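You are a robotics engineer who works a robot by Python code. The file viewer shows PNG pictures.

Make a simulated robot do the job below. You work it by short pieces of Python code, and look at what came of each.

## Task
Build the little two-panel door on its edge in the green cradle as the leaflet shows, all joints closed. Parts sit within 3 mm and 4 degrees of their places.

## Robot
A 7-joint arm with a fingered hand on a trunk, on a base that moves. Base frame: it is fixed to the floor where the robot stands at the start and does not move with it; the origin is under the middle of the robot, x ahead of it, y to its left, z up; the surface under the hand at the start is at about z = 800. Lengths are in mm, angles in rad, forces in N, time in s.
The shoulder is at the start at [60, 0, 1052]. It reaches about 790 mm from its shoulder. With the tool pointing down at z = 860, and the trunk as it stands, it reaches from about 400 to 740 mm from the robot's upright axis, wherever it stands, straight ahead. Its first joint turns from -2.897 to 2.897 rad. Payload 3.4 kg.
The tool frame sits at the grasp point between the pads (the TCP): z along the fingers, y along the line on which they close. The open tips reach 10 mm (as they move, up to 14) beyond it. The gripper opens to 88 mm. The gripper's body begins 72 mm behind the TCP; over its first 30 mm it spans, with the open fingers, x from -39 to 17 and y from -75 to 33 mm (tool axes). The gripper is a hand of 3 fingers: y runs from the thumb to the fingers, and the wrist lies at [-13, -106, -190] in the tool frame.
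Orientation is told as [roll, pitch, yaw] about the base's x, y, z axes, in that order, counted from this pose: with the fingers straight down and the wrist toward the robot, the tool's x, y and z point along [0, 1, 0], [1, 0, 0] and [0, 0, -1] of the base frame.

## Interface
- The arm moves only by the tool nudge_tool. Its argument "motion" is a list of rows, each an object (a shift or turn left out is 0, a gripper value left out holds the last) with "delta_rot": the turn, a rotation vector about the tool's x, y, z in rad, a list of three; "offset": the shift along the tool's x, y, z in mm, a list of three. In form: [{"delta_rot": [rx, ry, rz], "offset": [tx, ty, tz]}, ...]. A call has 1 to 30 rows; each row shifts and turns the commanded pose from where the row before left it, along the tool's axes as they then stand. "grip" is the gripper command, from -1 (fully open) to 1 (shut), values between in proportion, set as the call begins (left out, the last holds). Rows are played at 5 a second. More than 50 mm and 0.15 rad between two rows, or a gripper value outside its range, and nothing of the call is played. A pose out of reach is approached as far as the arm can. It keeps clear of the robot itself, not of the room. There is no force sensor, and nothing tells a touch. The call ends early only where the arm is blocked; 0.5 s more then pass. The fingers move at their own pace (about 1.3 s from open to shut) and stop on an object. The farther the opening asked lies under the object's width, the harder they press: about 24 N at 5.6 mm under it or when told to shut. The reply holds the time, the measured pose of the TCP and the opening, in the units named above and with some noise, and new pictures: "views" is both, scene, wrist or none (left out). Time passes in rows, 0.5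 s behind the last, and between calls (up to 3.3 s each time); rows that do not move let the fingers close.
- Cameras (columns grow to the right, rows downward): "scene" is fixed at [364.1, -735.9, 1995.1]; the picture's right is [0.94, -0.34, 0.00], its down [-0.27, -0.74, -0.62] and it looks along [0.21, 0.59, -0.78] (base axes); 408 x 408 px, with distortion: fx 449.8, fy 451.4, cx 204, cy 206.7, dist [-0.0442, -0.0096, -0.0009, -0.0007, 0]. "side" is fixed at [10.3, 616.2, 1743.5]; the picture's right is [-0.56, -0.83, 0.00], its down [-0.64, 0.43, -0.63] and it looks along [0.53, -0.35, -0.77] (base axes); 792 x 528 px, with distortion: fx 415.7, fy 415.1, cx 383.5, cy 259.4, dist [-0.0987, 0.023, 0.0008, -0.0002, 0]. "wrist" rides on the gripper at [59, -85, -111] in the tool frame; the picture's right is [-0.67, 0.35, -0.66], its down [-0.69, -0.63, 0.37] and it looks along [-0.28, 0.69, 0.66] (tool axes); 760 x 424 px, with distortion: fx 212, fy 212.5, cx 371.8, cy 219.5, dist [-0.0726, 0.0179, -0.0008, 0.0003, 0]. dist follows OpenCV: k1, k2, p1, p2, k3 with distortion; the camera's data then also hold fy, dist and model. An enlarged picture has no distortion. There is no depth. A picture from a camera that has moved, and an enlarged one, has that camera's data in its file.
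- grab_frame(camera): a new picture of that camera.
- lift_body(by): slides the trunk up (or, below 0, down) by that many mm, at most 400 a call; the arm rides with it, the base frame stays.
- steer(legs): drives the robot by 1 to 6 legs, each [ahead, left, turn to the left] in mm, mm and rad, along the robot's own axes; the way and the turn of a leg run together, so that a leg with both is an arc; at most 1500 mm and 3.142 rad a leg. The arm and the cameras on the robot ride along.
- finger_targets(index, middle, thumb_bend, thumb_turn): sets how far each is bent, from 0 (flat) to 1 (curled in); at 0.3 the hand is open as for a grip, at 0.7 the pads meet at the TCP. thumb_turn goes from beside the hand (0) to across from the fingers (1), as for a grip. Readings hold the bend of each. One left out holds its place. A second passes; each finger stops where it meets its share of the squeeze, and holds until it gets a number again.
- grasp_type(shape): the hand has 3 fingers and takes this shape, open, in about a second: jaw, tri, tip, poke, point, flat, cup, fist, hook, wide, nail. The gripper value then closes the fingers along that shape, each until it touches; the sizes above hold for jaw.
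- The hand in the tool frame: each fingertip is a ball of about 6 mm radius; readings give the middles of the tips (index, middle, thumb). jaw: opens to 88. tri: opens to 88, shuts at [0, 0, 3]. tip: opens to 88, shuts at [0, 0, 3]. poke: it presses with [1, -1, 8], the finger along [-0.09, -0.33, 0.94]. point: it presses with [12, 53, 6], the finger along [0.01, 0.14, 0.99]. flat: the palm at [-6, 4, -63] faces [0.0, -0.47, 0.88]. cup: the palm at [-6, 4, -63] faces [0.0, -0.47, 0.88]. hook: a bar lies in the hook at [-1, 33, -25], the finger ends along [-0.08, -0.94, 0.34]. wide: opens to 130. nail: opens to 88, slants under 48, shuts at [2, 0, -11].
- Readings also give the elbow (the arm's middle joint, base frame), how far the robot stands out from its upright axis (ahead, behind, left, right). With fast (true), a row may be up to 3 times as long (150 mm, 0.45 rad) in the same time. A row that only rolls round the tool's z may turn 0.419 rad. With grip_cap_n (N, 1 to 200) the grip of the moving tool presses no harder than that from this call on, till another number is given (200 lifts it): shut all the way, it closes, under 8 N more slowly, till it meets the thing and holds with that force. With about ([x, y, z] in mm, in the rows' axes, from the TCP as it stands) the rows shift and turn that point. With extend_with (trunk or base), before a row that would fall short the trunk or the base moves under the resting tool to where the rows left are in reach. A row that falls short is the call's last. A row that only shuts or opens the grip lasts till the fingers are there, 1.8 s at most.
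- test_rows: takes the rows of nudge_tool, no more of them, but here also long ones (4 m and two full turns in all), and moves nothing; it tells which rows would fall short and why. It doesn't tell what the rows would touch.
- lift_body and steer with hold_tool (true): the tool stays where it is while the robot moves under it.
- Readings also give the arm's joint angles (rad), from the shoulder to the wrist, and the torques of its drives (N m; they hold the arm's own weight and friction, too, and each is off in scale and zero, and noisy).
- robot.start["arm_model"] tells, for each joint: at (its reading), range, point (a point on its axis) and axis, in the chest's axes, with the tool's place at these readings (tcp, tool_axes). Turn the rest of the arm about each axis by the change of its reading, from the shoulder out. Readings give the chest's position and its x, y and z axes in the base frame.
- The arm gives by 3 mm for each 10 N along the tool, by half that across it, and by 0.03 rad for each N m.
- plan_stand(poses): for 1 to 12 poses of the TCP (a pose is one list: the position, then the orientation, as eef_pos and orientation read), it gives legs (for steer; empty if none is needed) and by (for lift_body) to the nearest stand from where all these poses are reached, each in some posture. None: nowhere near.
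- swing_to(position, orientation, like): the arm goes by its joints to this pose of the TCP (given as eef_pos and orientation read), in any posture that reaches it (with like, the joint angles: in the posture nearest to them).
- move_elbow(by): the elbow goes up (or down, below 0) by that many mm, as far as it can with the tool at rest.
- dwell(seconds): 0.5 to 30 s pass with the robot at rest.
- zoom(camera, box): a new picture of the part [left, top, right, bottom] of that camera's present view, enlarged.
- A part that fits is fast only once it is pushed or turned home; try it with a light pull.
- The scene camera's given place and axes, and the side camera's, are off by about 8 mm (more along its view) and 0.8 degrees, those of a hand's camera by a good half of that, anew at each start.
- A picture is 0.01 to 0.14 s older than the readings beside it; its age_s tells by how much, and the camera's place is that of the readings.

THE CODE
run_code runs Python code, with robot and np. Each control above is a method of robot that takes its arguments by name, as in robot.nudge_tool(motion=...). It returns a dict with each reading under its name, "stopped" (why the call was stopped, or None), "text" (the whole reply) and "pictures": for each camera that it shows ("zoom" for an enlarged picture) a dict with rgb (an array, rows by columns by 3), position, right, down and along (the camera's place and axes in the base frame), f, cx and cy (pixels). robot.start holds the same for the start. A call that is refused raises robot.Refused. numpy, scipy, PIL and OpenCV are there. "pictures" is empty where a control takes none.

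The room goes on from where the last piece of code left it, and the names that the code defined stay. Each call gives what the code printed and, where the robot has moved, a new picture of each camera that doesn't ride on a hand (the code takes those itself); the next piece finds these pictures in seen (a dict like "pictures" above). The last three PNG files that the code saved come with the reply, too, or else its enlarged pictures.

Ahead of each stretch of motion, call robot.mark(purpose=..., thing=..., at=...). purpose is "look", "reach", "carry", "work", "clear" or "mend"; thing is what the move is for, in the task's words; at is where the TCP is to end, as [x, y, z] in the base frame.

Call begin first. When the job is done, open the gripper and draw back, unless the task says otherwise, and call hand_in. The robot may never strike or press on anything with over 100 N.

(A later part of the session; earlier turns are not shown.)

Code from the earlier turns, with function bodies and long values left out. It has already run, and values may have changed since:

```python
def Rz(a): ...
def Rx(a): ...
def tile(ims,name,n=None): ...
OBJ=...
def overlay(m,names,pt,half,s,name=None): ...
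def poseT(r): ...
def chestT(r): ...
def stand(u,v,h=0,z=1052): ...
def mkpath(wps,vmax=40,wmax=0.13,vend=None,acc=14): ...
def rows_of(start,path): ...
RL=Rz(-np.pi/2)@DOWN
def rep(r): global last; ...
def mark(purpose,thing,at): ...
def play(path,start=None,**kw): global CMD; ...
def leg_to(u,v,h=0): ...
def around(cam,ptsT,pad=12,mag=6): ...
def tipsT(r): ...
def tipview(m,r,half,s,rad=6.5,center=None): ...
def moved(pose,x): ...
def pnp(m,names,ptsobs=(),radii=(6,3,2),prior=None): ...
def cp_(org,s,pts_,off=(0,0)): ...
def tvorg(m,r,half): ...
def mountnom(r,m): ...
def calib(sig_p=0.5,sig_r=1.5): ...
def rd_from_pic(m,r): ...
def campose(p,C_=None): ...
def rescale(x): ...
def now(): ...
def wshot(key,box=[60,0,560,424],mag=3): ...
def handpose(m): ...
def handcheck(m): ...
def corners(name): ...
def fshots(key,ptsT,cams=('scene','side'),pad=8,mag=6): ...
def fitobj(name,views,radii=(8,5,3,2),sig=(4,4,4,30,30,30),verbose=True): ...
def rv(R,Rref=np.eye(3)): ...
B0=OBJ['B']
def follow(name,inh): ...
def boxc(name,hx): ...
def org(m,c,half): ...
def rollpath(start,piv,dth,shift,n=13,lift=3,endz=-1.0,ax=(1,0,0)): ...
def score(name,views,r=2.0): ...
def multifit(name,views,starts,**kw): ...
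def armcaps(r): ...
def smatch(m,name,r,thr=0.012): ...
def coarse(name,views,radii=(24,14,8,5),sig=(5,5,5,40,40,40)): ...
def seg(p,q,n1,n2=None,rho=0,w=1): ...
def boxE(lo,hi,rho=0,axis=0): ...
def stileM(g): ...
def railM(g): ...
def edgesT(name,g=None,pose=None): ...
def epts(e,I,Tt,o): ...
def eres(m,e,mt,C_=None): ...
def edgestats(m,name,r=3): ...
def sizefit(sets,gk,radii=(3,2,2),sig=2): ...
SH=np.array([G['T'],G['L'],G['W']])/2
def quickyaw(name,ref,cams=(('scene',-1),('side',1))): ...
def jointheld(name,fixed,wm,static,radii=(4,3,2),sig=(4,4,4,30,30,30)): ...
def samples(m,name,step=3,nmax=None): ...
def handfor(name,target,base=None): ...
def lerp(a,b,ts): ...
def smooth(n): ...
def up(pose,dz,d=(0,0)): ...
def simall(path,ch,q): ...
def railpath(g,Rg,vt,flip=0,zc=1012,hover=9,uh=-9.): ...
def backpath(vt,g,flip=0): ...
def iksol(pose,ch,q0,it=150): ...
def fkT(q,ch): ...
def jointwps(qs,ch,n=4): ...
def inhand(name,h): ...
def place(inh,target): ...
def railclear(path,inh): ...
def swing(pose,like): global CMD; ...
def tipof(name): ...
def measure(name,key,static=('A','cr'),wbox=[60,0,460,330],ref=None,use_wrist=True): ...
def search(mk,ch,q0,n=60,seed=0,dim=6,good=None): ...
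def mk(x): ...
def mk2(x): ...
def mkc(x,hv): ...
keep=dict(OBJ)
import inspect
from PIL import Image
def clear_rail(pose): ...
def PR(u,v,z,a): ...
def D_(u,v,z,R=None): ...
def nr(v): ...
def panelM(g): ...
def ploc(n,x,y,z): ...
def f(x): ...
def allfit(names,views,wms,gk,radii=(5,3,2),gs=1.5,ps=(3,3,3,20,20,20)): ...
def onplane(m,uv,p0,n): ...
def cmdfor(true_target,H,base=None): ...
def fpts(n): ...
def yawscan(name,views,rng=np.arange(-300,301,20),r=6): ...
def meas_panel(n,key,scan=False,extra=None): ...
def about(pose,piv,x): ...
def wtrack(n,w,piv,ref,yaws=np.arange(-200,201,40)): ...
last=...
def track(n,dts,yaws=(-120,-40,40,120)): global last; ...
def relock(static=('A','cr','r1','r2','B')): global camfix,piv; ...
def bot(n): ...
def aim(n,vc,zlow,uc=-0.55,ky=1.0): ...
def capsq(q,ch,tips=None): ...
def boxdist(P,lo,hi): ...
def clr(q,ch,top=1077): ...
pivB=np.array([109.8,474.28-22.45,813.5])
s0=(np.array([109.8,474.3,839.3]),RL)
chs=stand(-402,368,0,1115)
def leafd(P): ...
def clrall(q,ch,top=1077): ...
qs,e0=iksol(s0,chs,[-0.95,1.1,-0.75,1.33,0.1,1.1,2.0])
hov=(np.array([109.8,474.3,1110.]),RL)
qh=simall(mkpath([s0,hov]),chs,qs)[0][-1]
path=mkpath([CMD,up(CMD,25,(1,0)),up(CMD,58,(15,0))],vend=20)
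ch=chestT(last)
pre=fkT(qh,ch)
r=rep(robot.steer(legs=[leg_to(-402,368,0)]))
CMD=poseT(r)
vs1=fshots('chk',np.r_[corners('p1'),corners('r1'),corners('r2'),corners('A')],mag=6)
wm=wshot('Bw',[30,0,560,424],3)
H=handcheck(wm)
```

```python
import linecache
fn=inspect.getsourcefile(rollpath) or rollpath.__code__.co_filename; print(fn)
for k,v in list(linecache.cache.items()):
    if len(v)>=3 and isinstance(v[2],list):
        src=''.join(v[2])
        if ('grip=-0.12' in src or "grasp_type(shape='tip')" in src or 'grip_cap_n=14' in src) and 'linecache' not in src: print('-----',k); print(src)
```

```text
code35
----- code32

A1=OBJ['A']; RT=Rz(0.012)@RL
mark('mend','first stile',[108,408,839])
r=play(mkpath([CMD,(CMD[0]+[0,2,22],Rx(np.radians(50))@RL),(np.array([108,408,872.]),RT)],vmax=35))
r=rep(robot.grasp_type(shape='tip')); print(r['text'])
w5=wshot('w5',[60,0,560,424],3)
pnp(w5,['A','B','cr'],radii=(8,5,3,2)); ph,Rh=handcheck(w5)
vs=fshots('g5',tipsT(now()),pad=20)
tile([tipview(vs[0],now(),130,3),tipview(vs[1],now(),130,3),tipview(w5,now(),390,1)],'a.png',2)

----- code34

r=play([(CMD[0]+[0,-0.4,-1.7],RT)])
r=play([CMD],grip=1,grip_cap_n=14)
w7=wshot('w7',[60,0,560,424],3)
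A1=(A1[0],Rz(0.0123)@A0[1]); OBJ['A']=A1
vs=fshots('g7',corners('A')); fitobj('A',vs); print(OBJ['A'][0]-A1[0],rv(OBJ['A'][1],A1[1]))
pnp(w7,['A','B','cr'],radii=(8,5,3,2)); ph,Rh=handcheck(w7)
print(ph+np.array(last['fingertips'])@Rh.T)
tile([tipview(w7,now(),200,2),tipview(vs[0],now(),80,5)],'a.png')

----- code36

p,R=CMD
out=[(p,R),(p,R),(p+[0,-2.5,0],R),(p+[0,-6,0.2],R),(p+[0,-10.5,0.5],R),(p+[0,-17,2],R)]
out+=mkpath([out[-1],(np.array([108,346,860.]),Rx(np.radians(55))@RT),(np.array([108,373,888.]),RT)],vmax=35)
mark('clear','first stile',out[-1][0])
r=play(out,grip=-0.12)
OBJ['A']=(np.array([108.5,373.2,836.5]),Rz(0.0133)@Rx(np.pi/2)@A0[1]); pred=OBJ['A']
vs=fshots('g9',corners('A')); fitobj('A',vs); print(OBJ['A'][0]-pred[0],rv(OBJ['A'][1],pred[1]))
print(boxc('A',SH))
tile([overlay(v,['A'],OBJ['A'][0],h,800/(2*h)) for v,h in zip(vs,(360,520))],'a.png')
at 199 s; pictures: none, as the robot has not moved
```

```python
tg=(np.array([109.3,473.5,861.]),RL)
path=mkpath([CMD,up(tg,60),tg],vmax=45)
ch=chestT(last); Q,e,EL=simall(path,ch,last['joint angles']); print(len(path),e,Q[-1].round(2),max(clr(q,ch)[1] for q in Q))
mark('reach','top stile',[109.8,474.3,839.3])
r=rep(robot.grasp_type(shape='tip'))
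r=play(path,grip=-0.2)
wm=wshot('Bw',[30,0,560,424],3); pnp(wm,['B','cr','r1'],radii=(10,6,4,3,2)); H=handcheck(wm); print(H[0]-CMD[0],rv(H[1],RL))
print(H[0]+np.array(last['fingertips'])@H[1].T)
Image.fromarray(overlay(wm,['B','r1','cr'],[110,470,840],600,1)).save('/tmp/a.png')
```

```text
9 0.0037834749802521115 [-0.98  1.17 -0.82  1.34  0.19  1.13  1.91] 634.7328563981
t 199.8 stopped None | T pos [ 111.26  472.78 1110.4 ] | width 81.9 bend [0.32, 0.9, 0.3, 0.98] | q [-0.97  0.78 -0.96  1.11 -0.02  1.62  1.71] | tq [ -0.01 -11.58  -3.47  -4.55  -0.43   0.01   0.04]
   tips [[1.0, 48.9, 1.9], [-7.8, -1.6, -36.6], [0.7, -49.2, 1.7]] base [-400.22  367.64] -0.007 chest z 1114.6
t 203.0 stopped None | T pos [106.34 475.51 861.4 ] | width 52.6 bend [0.46, 0.93, 0.46, 1.0] | q [-0.95  1.14 -0.77  1.35  0.12  1.12  1.95] | tq [ -0.37 -12.92  -4.27  -3.69  -0.36   0.2    0.07]
   tips [[0.5, 32.9, 3.0], [-8.3, -2.5, -40.1], [-0.3, -34.1, 3.0]] base [-400.19  367.74] -0.007 chest z 1114.6
   rows 9 miss [-2.96  2.01  0.4 ] mrad [-2.    2.   -2.27]
pnp n 488 med 0.28 sd [0.21 0.08 0.13 0.27 0.51 0.32]
hand by picture [104.35 473.16 860.51] minus reading [-0.03 -0.67 -0.12] [-1.09 -3.32  0.06]
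[-4.95 -0.34 -0.49] [-2.6   0.71 -3.1 ]
[[104.75 440.25 857.59]
 [ 96.09 475.79 900.61]
 [104.16 507.25 857.42]]
at 203 s; pictures: scene, side, a.png
```

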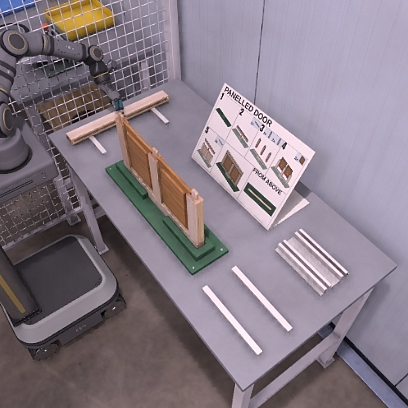

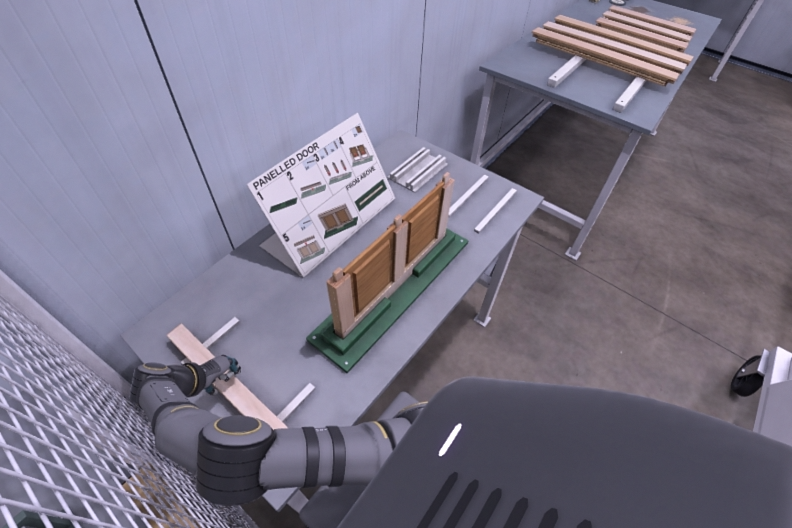

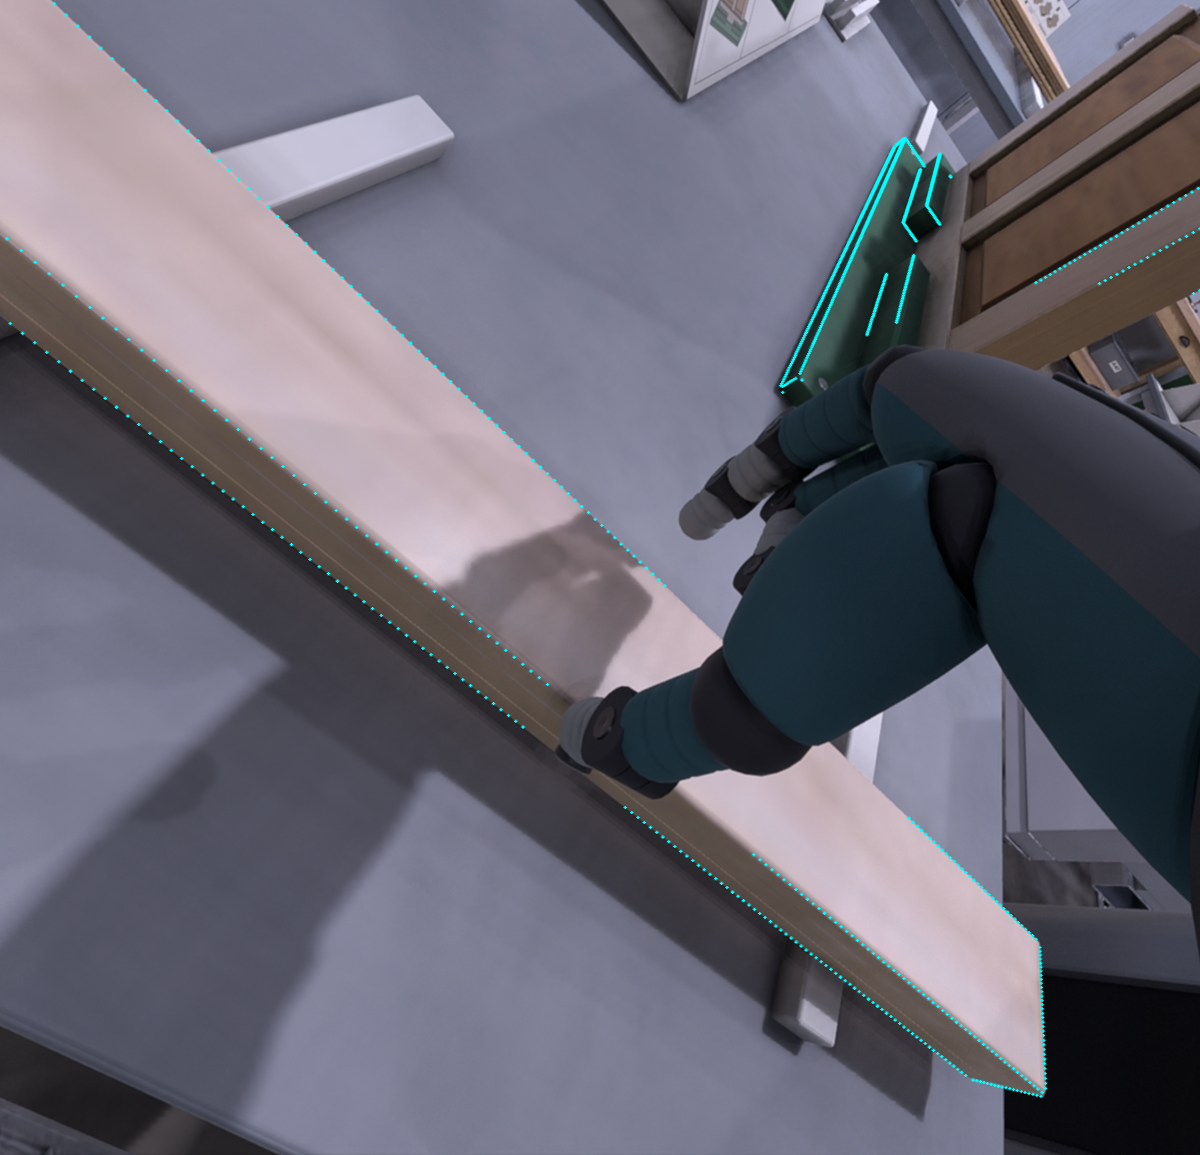

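```python
tg=cmdfor((np.array([109.8,473.9,839.0]),RL),H); print(tg[0],rv(tg[1],RL))
r=play(mkpath([CMD,(tg[0]+[-0.8,0,10],tg[1]),tg],vmax=8,vend=3))
wm=wshot('Bw',[30,0,560,424],3); pnp(wm,['B','cr','r1'],radii=(10,6,4,3,2)); H=handcheck(wm); print(H[0]-CMD[0],rv(H[1],RL))
print(H[0]+np.array(last['fingertips'])@H[1].T)
vs=fshots('g5',tipsT(now()),pad=20)
tile([overlay(wm,['B'],[110,470,840],400,1),tipview(vs[0],now(),130,3)],'/tmp/a.png')
```

```text
[114.74 474.26 839.5 ] [ 2.6  -0.71  3.1 ]
t 204.2 stopped None | T pos [111.22 476.45 839.2 ] | width 52.6 bend [0.46, 0.93, 0.46, 1.0] | q [-0.92  1.2  -0.74  1.3   0.13  1.1   1.96] | tq [  0.14 -12.74  -4.1   -3.58  -0.31   0.03   0.07]
   tips [[0.5, 32.9, 3.0], [-8.3, -2.5, -40.1], [-0.3, -34.1, 3.0]] base [-400.19  367.74] -0.007 chest z 1114.6
   rows 4 miss [-3.53  2.19 -0.3 ] mrad [-1.6  -0.29 -1.38]
pnp n 473 med 0.27 sd [0.25 0.08 0.12 0.24 0.51 0.34]
hand by picture [110.18 475.35 839.14] minus reading [-0.65 -0.82  0.67] [-0.22 -3.24  0.54]
[-4.56  1.09 -0.36] [ 0.9  -3.11  4.21]
[[110.83 442.45 836.11]
 [101.75 477.78 879.21]
 [109.75 509.45 836.17]]
at 204 s; pictures: scene, side, a.png
```

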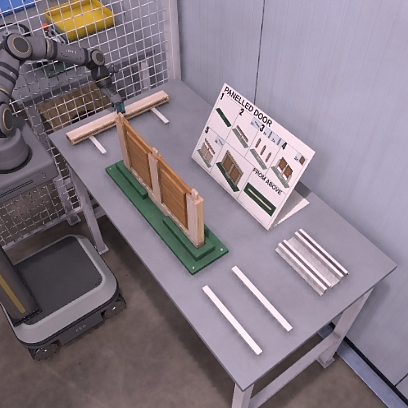

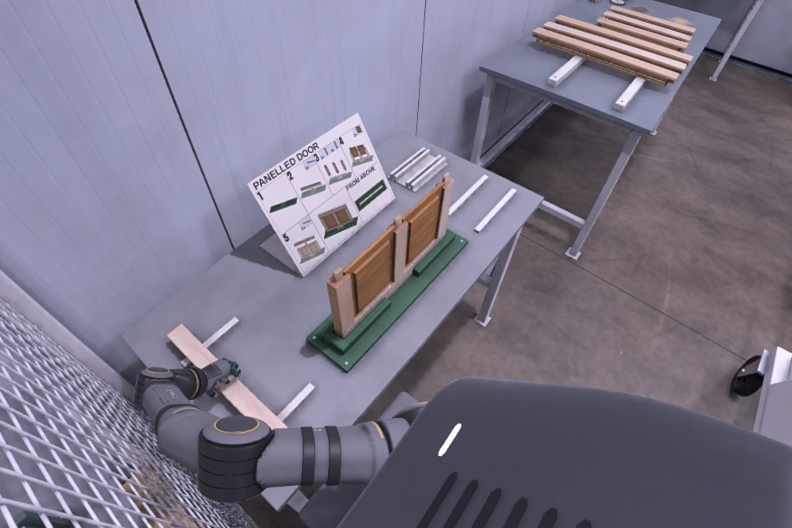

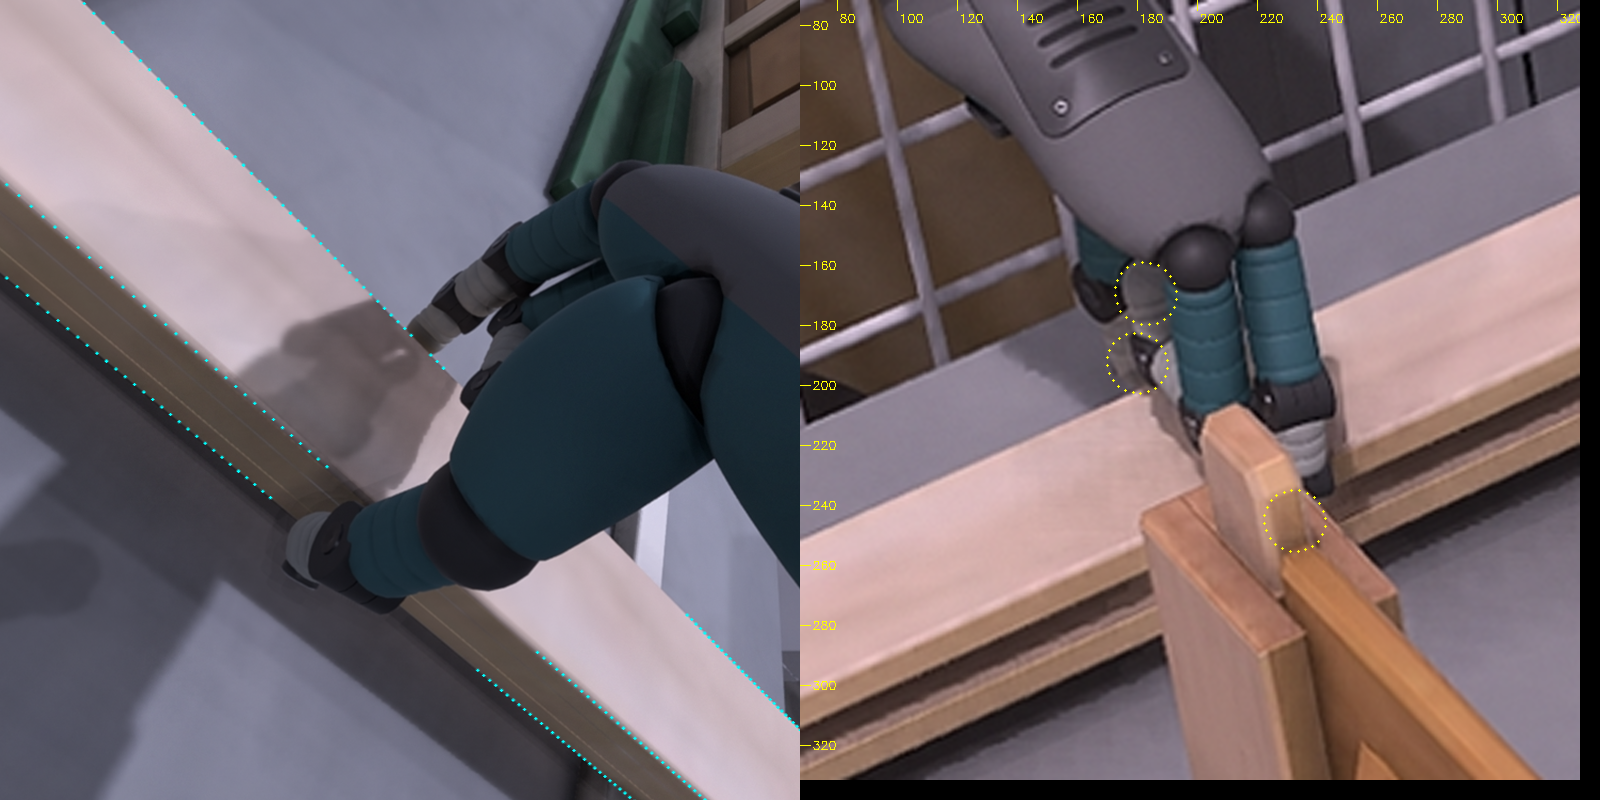

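```python
r=play([CMD],grip=1,grip_cap_n=14)
vs=fshots('g7',corners('B')); fitobj('B',vs); print(OBJ['B'][0]-B0[0],rv(OBJ['B'][1],B0[1]))
wm=wshot('Bw',[30,0,560,424],3); pnp(wm,['B','cr','r1'],radii=(8,5,3,2)); H=handcheck(wm); print(H[0]-CMD[0],rv(H[1],RL))
print(H[0]+np.array(last['fingertips'])@H[1].T)
ch=chestT(last)
for sh in (20,25):
    pivc=np.array([110,OBJ['B'][0][1]-22.45,814.0])+(CMD[0]-H[0])
    path=rollpath(CMD,pivc,np.radians(81),sh,n=15,lift=1.5,endz=-0.5)
    sl=[(path[-1][0]+[0,-d,0],path[-1][1]) for d in (8,17,25)]
    Q,e,EL=simall(path+sl,ch,last['joint angles']); print(sh,e,np.round([clr(q,ch)[0] for q in Q[-7:]]),path[-1][0]-(CMD[0]-H[0]),Q[-4].round(2))
tile([overlay(wm,['B'],[110,470,840],400,1),tipview(vs[1],now(),130,3)],'/tmp/a.png')
```

```text
t 205.5 stopped None | T pos [111.06 476.29 838.8 ] | width 39.5 bend [0.51, 0.95, 0.52, 1.0] | q [-0.92  1.2  -0.74  1.3   0.13  1.1   1.96] | tq [ -0.13 -12.98  -4.42  -3.92  -0.38   0.1    0.05]
   tips [[0.3, 26.3, 3.4], [-7.3, -3.1, -43.2], [-0.1, -26.3, 1.3]] base [-400.19  367.74] -0.007 chest z 1114.6
   rows 1 miss [-3.68  2.03 -0.7 ] mrad [-1.59 -1.29 -0.38]
B n [271, 67] med [np.float64(0.16), np.float64(0.12)] sd [0.08 0.09 0.1  5.   0.57 0.5 ] pos [109.75 474.92 827.11]
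[-0.04  0.64  0.08] [-4.52 -0.09 -0.19]
pnp n 487 med 0.25 sd [0.24 0.08 0.12 0.22 0.51 0.34]
hand by picture [110.17 475.29 838.86] minus reading [-0.45 -0.64  0.69] [ 0.05 -3.53  0.51]
[-4.58  1.03 -0.64] [ 1.17 -3.46  3.77]
[[110.58 449.   835.43]
 [102.71 478.31 882.04]
 [109.97 501.59 837.59]]
20 0.002759208985927699 [66. 52. 41. 35. 28. 22. 16.] [110.17 451.49 839.93] [ 0.17  1.07 -0.03  1.46  0.95  1.05  0.7 ]
25 0.002759931420910056 [69. 55. 44. 38. 32. 25. 19.] [110.17 456.49 839.93] [ 0.16  1.07 -0.03  1.46  0.96  1.04  0.7 ]
at 206 s; pictures: scene, side, a.png
```

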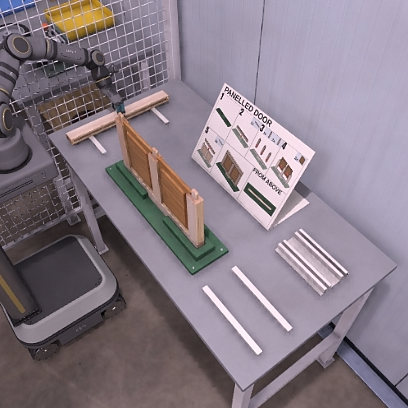

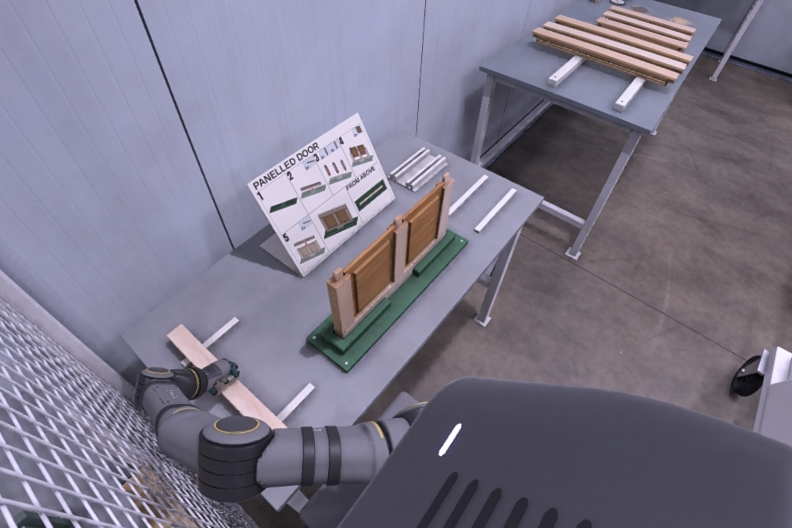

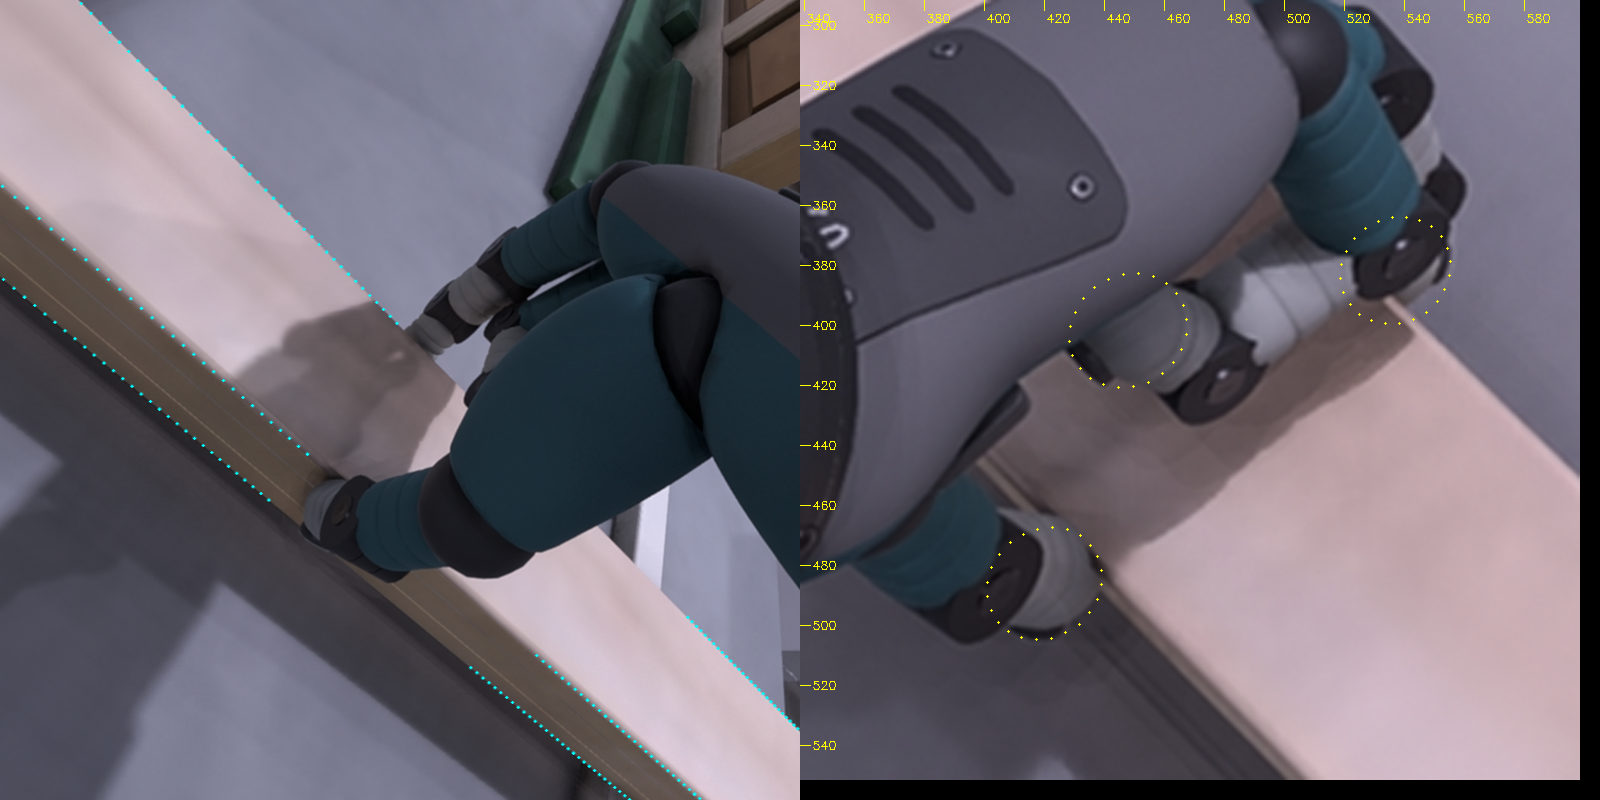

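```python
pivc=np.array([110,OBJ['B'][0][1]-22.45,813.5])+(CMD[0]-H[0])
path=rollpath(CMD,pivc,np.radians(81),0,n=15,lift=0.7,endz=-0.6)
sft=22*np.r_[smooth(9),np.ones(6)]
path=[(p+[0,s,0],R) for (p,R),s in zip(path,sft)]
Q,e,EL=simall(path,ch,last['joint angles']); print(e,np.round([clr(q,ch) for q in Q]).T,path[-1][0]-(CMD[0]-H[0]))
t=robot.test_rows(motion=rows_of(CMD,path))['text']; print(t)
if t.startswith('every row'):
    h0=poseT(now()); inhB=inhand('B',h0)
    mark('work','top stile',path[-1][0])
    r=play(path)
    follow('B',inhB); pred=OBJ['B']
    vs=fshots('g8',corners('B')); fitobj('B',vs); print(OBJ['B'][0]-pred[0],rv(OBJ['B'][1],pred[1]),np.degrees(rv(OBJ['B'][1],B0[1])/1e3))
    print(boxc('B',SH)); print(tipsT(now())); print(clr(np.array(last['joint angles']),chestT(last)))
    tile([overlay(vs[0],['B'],OBJ['B'][0],360,800/720),tipview(vs[1],now(),160,2.5)],'/tmp/a.png')
```

```text
0.0027600577570075255 [[231. 228. 224. 219. 213. 206. 199. 191. 164. 137. 112.  89.  69.  54.  42.  36.]
 [631. 625. 617. 605. 589. 569. 545. 523. 502. 497. 490. 484. 479. 474. 471. 469.]] [110.17 452.99 839.41]
every row is in reach
fingertips at the last pose, as now bent (base frame): [[525.0, 678.0, 814.0], [529.0, 636.0, 850.0], [523.0, 685.0, 865.0]]
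t 209.1 stopped None | T pos [112.07 453.86 841.  ] | width 38.7 bend [0.51, 1.0, 0.54, 1.0] | q [ 0.16  1.07 -0.03  1.47  0.95  1.04  0.69] | tq [  0.38 -14.15   0.8   -4.65   0.54   0.81  -0.07]
   tips [[0.3, 26.5, 3.1], [-8.5, -1.4, -48.6], [1.4, -25.0, 2.8]] base [-400.19  367.74] -0.007 chest z 1114.9
   rows 15 miss [-2.68  1.9   0.95] mrad [-0.31  1.63  3.06]
B n [198, 124] med [np.float64(0.42), np.float64(0.29)] sd [0.1  0.07 0.18 4.92 0.7  0.36] pos [109.28 462.06 841.8 ]
[-2.17 -1.66  4.84] [-11.51  11.64  -3.36] [80.11  0.48 -0.71]
[[-109.89  453.32  869.27]
 [-110.52  445.6   825.03]
 [ 329.04  451.62  863.26]
 [ 328.4   443.9   819.02]
 [-109.85  480.21  864.58]
 [-110.48  472.49  820.34]
 [ 329.08  478.51  858.57]
 [ 328.44  470.79  814.33]]
[[112.66 451.91 813.02]
 [103.82 405.15 848.58]
 [113.68 459.59 863.95]]
(np.float64(34.676908220019456), np.float64(468.4993998503479))
at 209 s; pictures: scene, side, a.png
```

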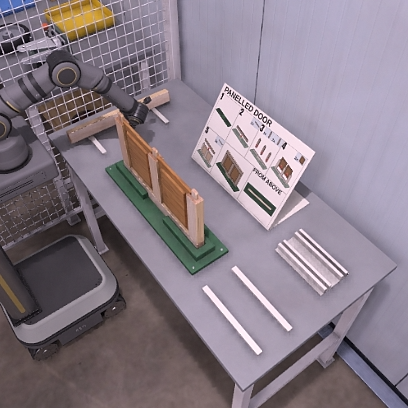

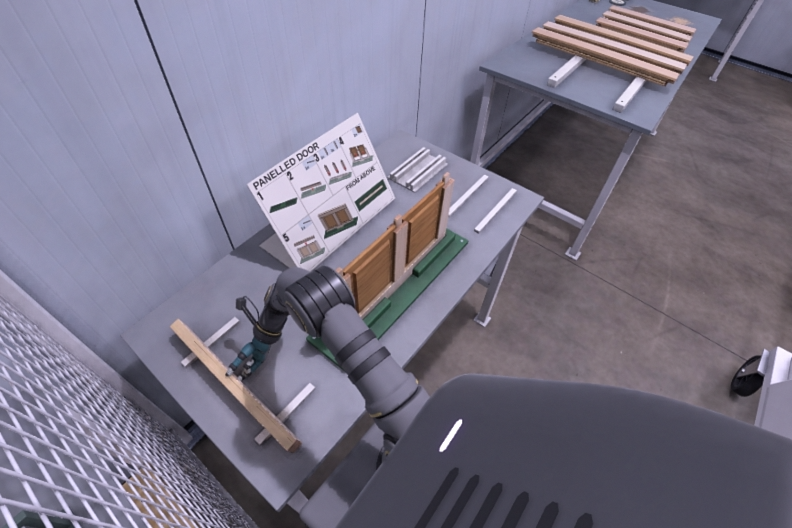

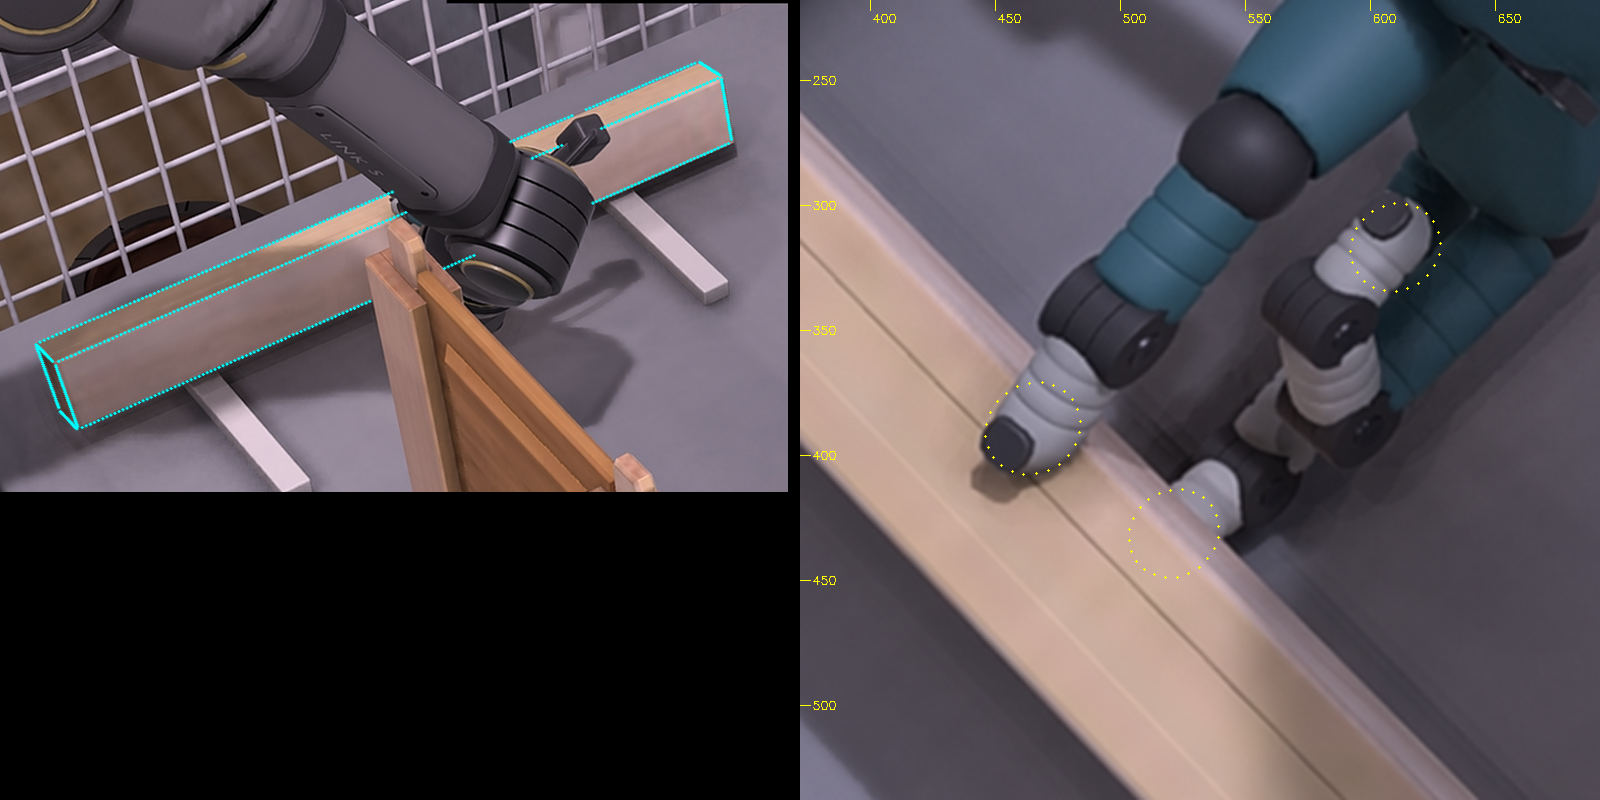

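```python
wm=wshot('Bw',[30,0,600,424],3); pnp(wm,['B'],radii=(14,8,5,3,2)); H=handcheck(wm); print(H[0]-CMD[0],rv(H[1],CMD[1]))
print(H[0]+np.array(last['fingertips'])@H[1].T)
Image.fromarray(overlay(wm,['B'],[130,460,840],700,1)).save('/tmp/a.png')
tile([overlay(vs[1],['B'],[-40,460,830],150,3),overlay(vs[1],['B'],[260,460,830],150,3),overlay(vs[0],['B'],[-50,460,830],150,3),overlay(vs[0],['B'],[270,460,830],150,3)],'/tmp/b.png',2)
```

```text
pnp n 160 med 0.14 sd [1.37 0.36 0.32 2.98 0.96 1.06]
hand by picture [134.63 449.47 844.2 ] minus reading [22.31 -3.48  4.52] [14.75 10.78 19.27]
[19.89 -2.48  4.15] [13.72 12.24 19.85]
[[134.71 448.83 817.53]
 [127.15 401.39 852.48]
 [136.12 455.78 868.55]]
at 209 s; pictures: a.png, b.png
```

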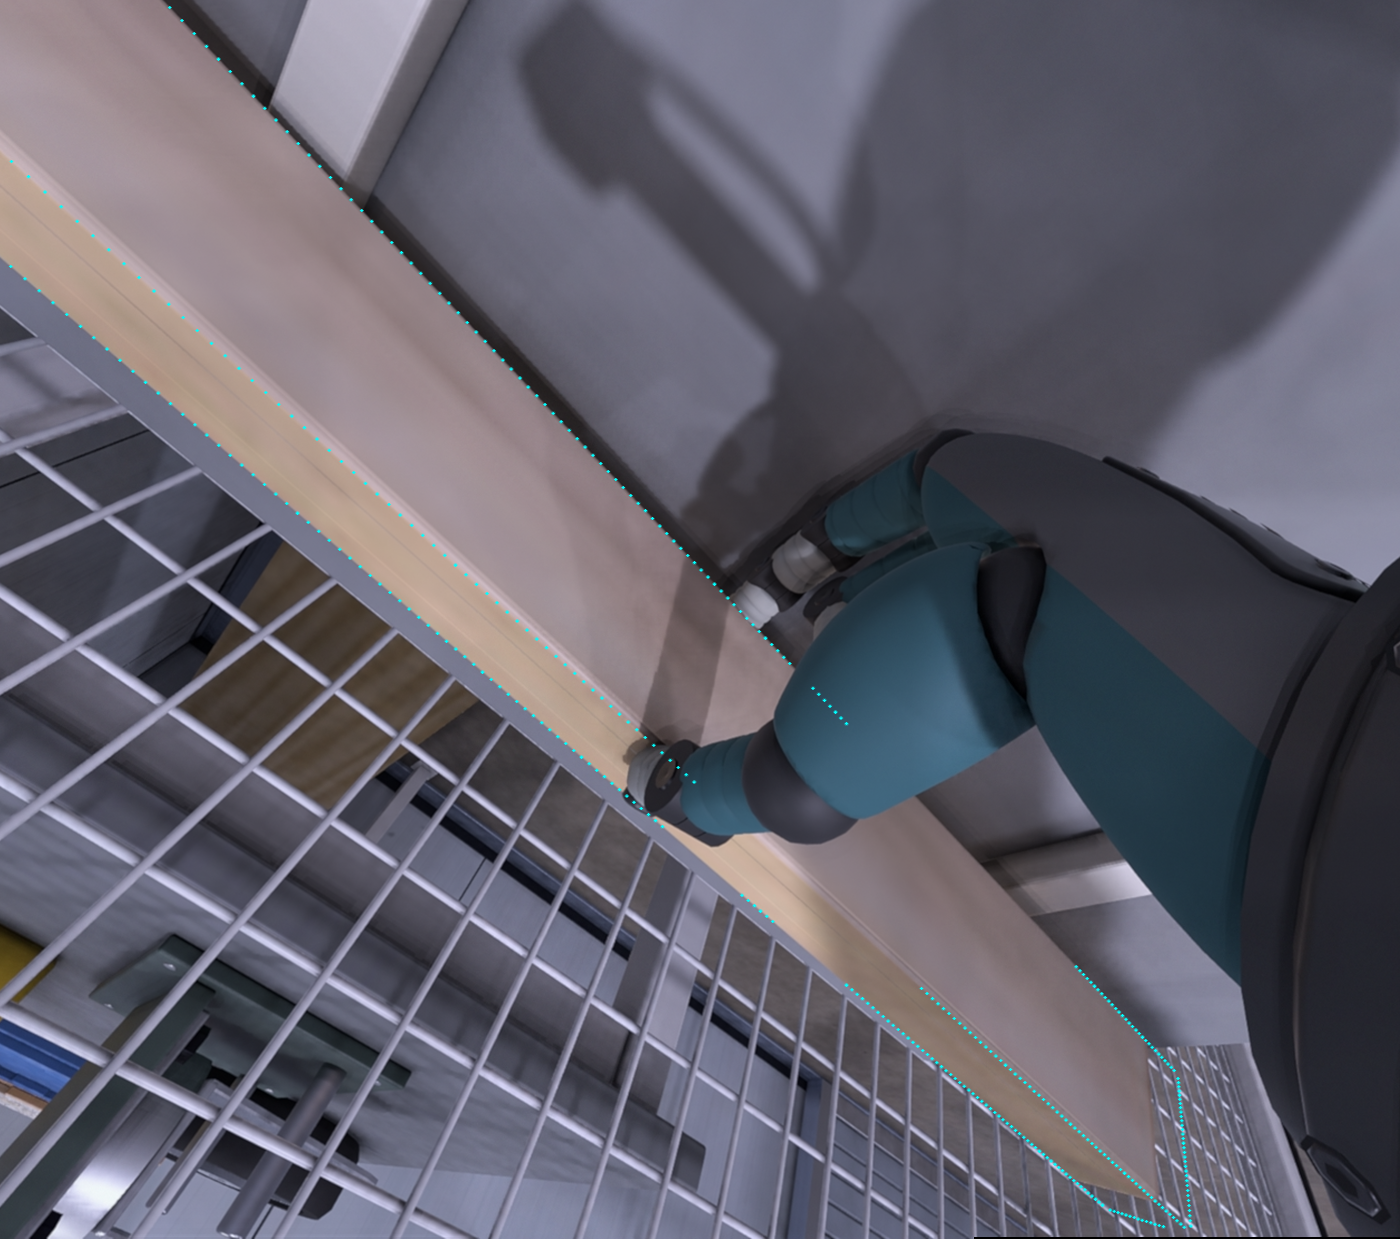

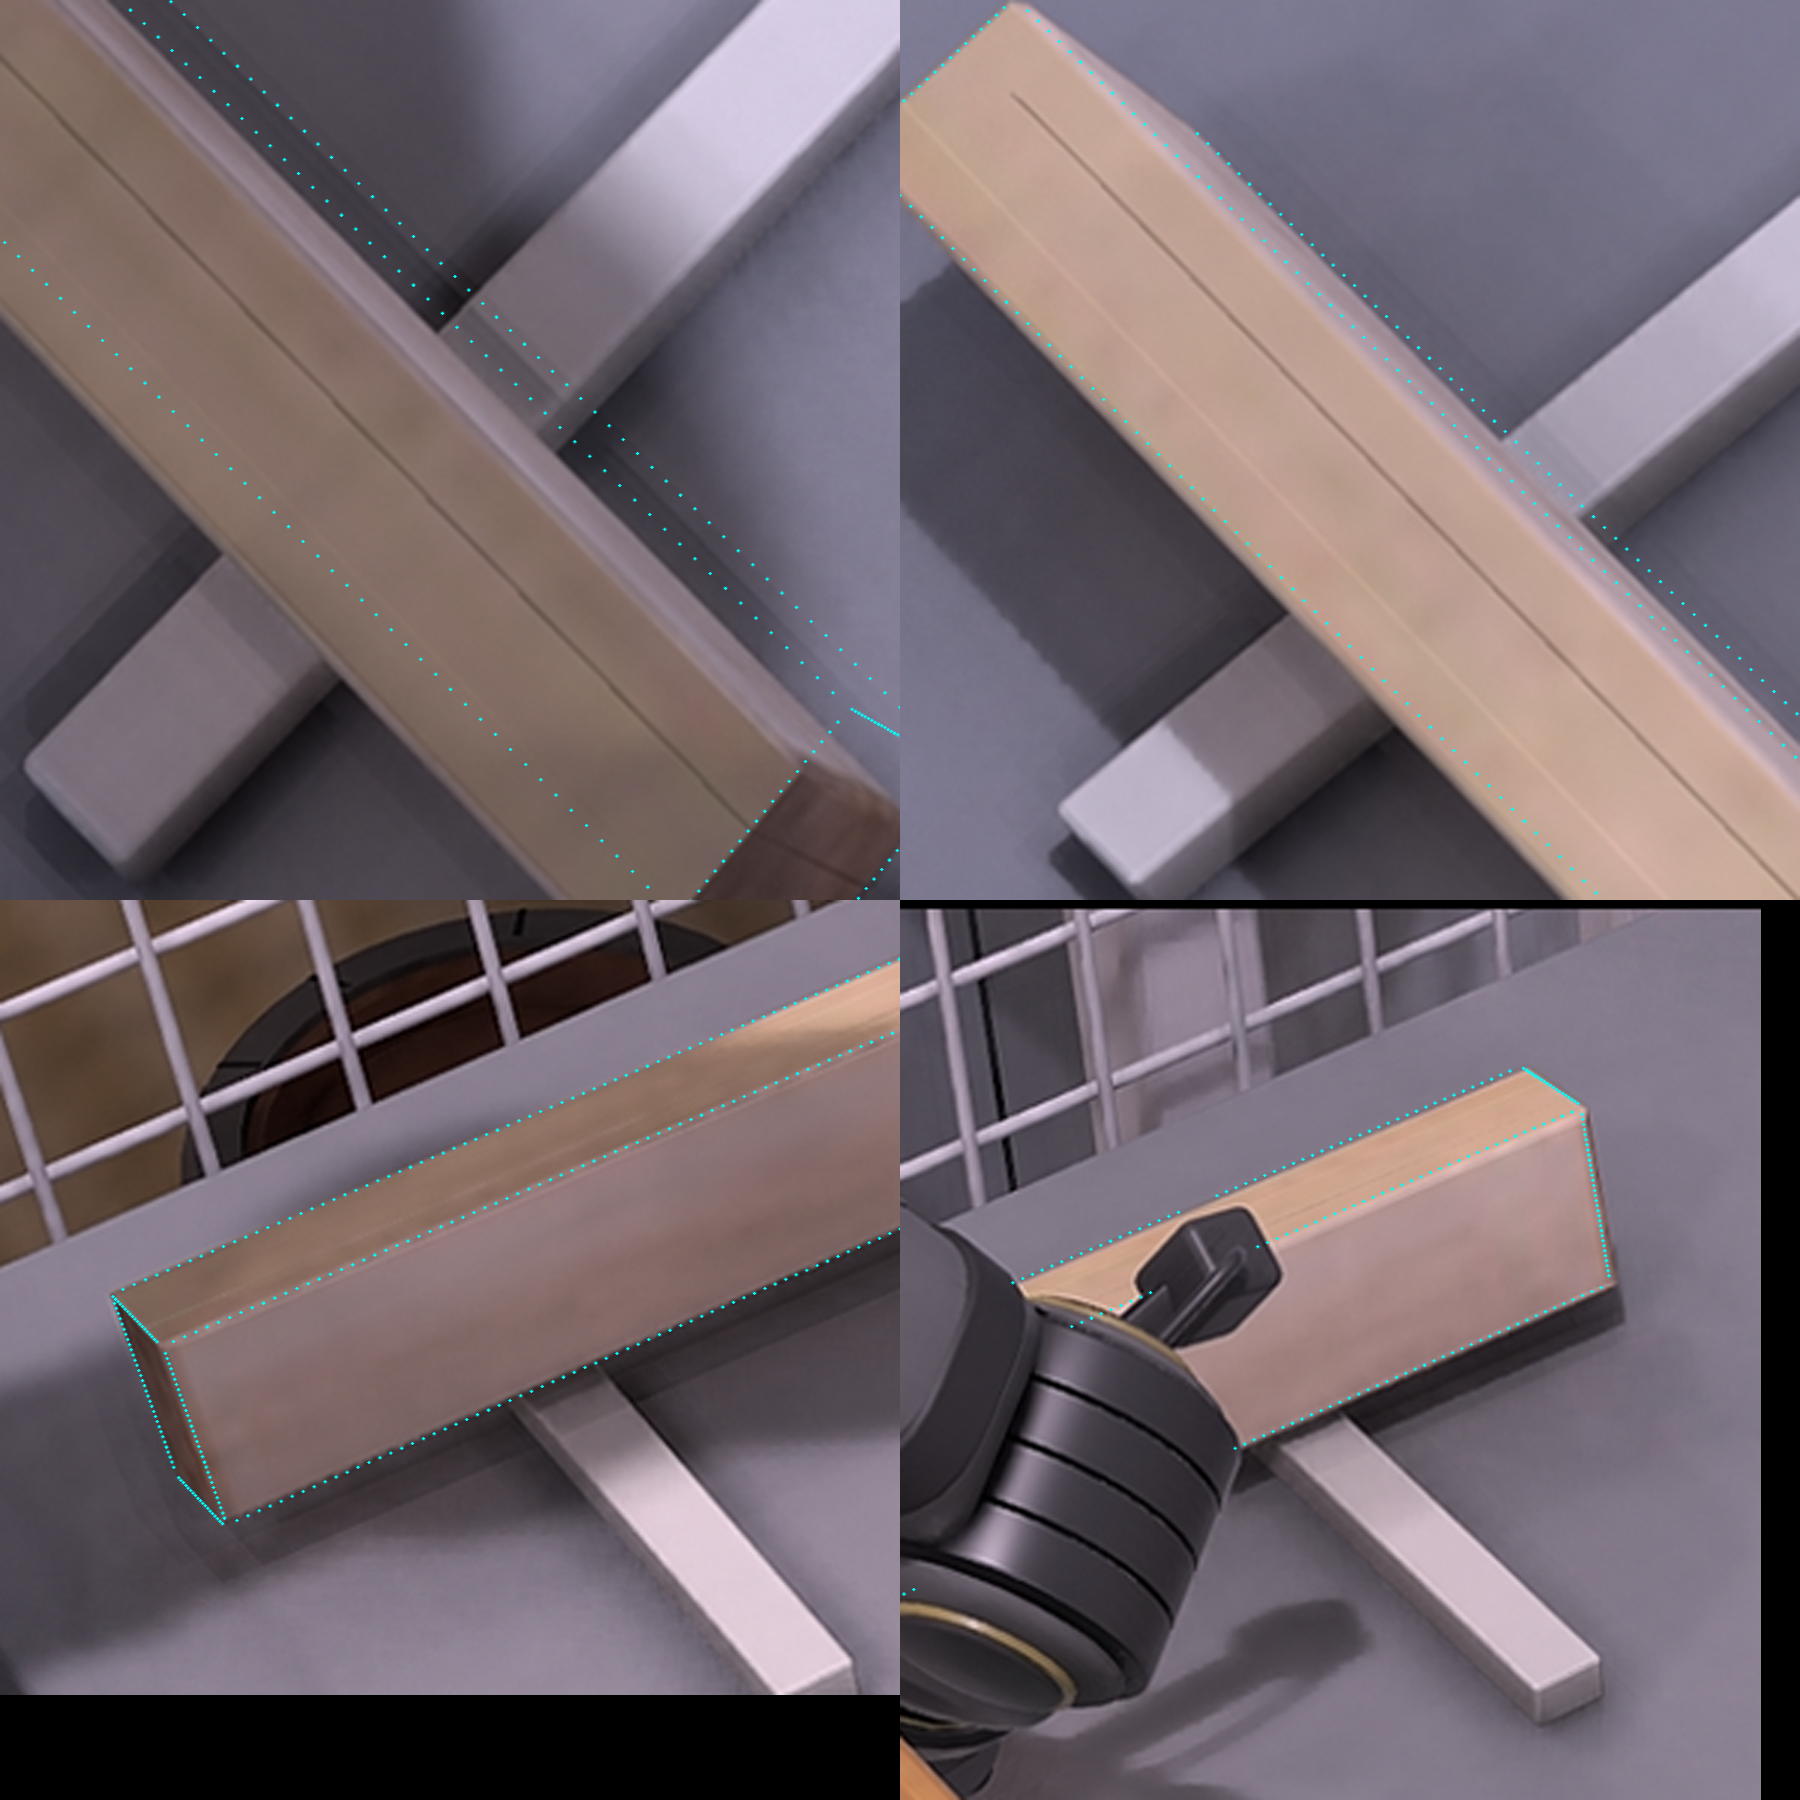

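```python
OBJ['B']=(np.array([109.5,465.5,838]),Rz(-0.02)@Rx(np.radians(81))@B0[1])
coarse('B',vs,radii=(14,8,5),sig=(3,3,3,20,20,20)); fitobj('B',vs,radii=(3,2,2),sig=(2,2,2,15,15,15)); print(np.degrees(rv(OBJ['B'][1],B0[1])/1e3)); print(boxc('B',SH))
wm.pop('poseT'); pnp(wm,['B'],radii=(10,6,4,3,2)); H=handcheck(wm); print(H[0]-CMD[0],rv(H[1],CMD[1]))
tp=H[0]+np.array(last['fingertips'])@H[1].T; print(tp); print('tips in stile frame',(tp-OBJ['B'][0])@OBJ['B'][1])
tile([overlay(vs[1],['B'],[-40,460,830],150,2),overlay(vs[1],['B'],[260,460,830],150,2),overlay(wm,['B'],[130,460,840],600,0.5),overlay(vs[0],['B'],[-50,460,830],150,2),overlay(vs[0],['B'],[270,460,830],150,2)],'/tmp/b.png',3)
```

```text
coarse [131, 146] 0.52 [110.48 465.6  838.68]
B n [199, 209] med [np.float64(0.19), np.float64(0.33)] sd [0.07 0.04 0.12 2.52 0.5  0.3 ] pos [110.62 465.61 838.41]
[79.74 -0.62 -1.13]
[[-108.9   460.66  863.91]
 [-109.26  452.66  819.71]
 [ 329.98  451.71  861.97]
 [ 329.62  443.72  817.78]
 [-108.37  487.51  859.05]
 [-108.73  479.52  814.85]
 [ 330.5   478.57  857.11]
 [ 330.14  470.57  812.91]]
pnp n 164 med 0.09 sd [1.07 0.34 0.3  2.79 0.85 0.94]
hand by picture [116.22 452.99 841.28] minus reading [3.9  0.04 1.6 ] [8.57 2.03 3.11]
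[1.48 1.03 1.23] [7.55 3.5  3.68]
[[116.52 452.18 814.61]
 [107.89 405.09 849.79]
 [117.61 459.42 865.6 ]]
tips in stile frame [[ -8.87   6.27  25.76]
 [-61.62  -1.55  -0.4 ]
 [-10.8    6.99 -25.71]]
at 209 s; pictures: b.png
```

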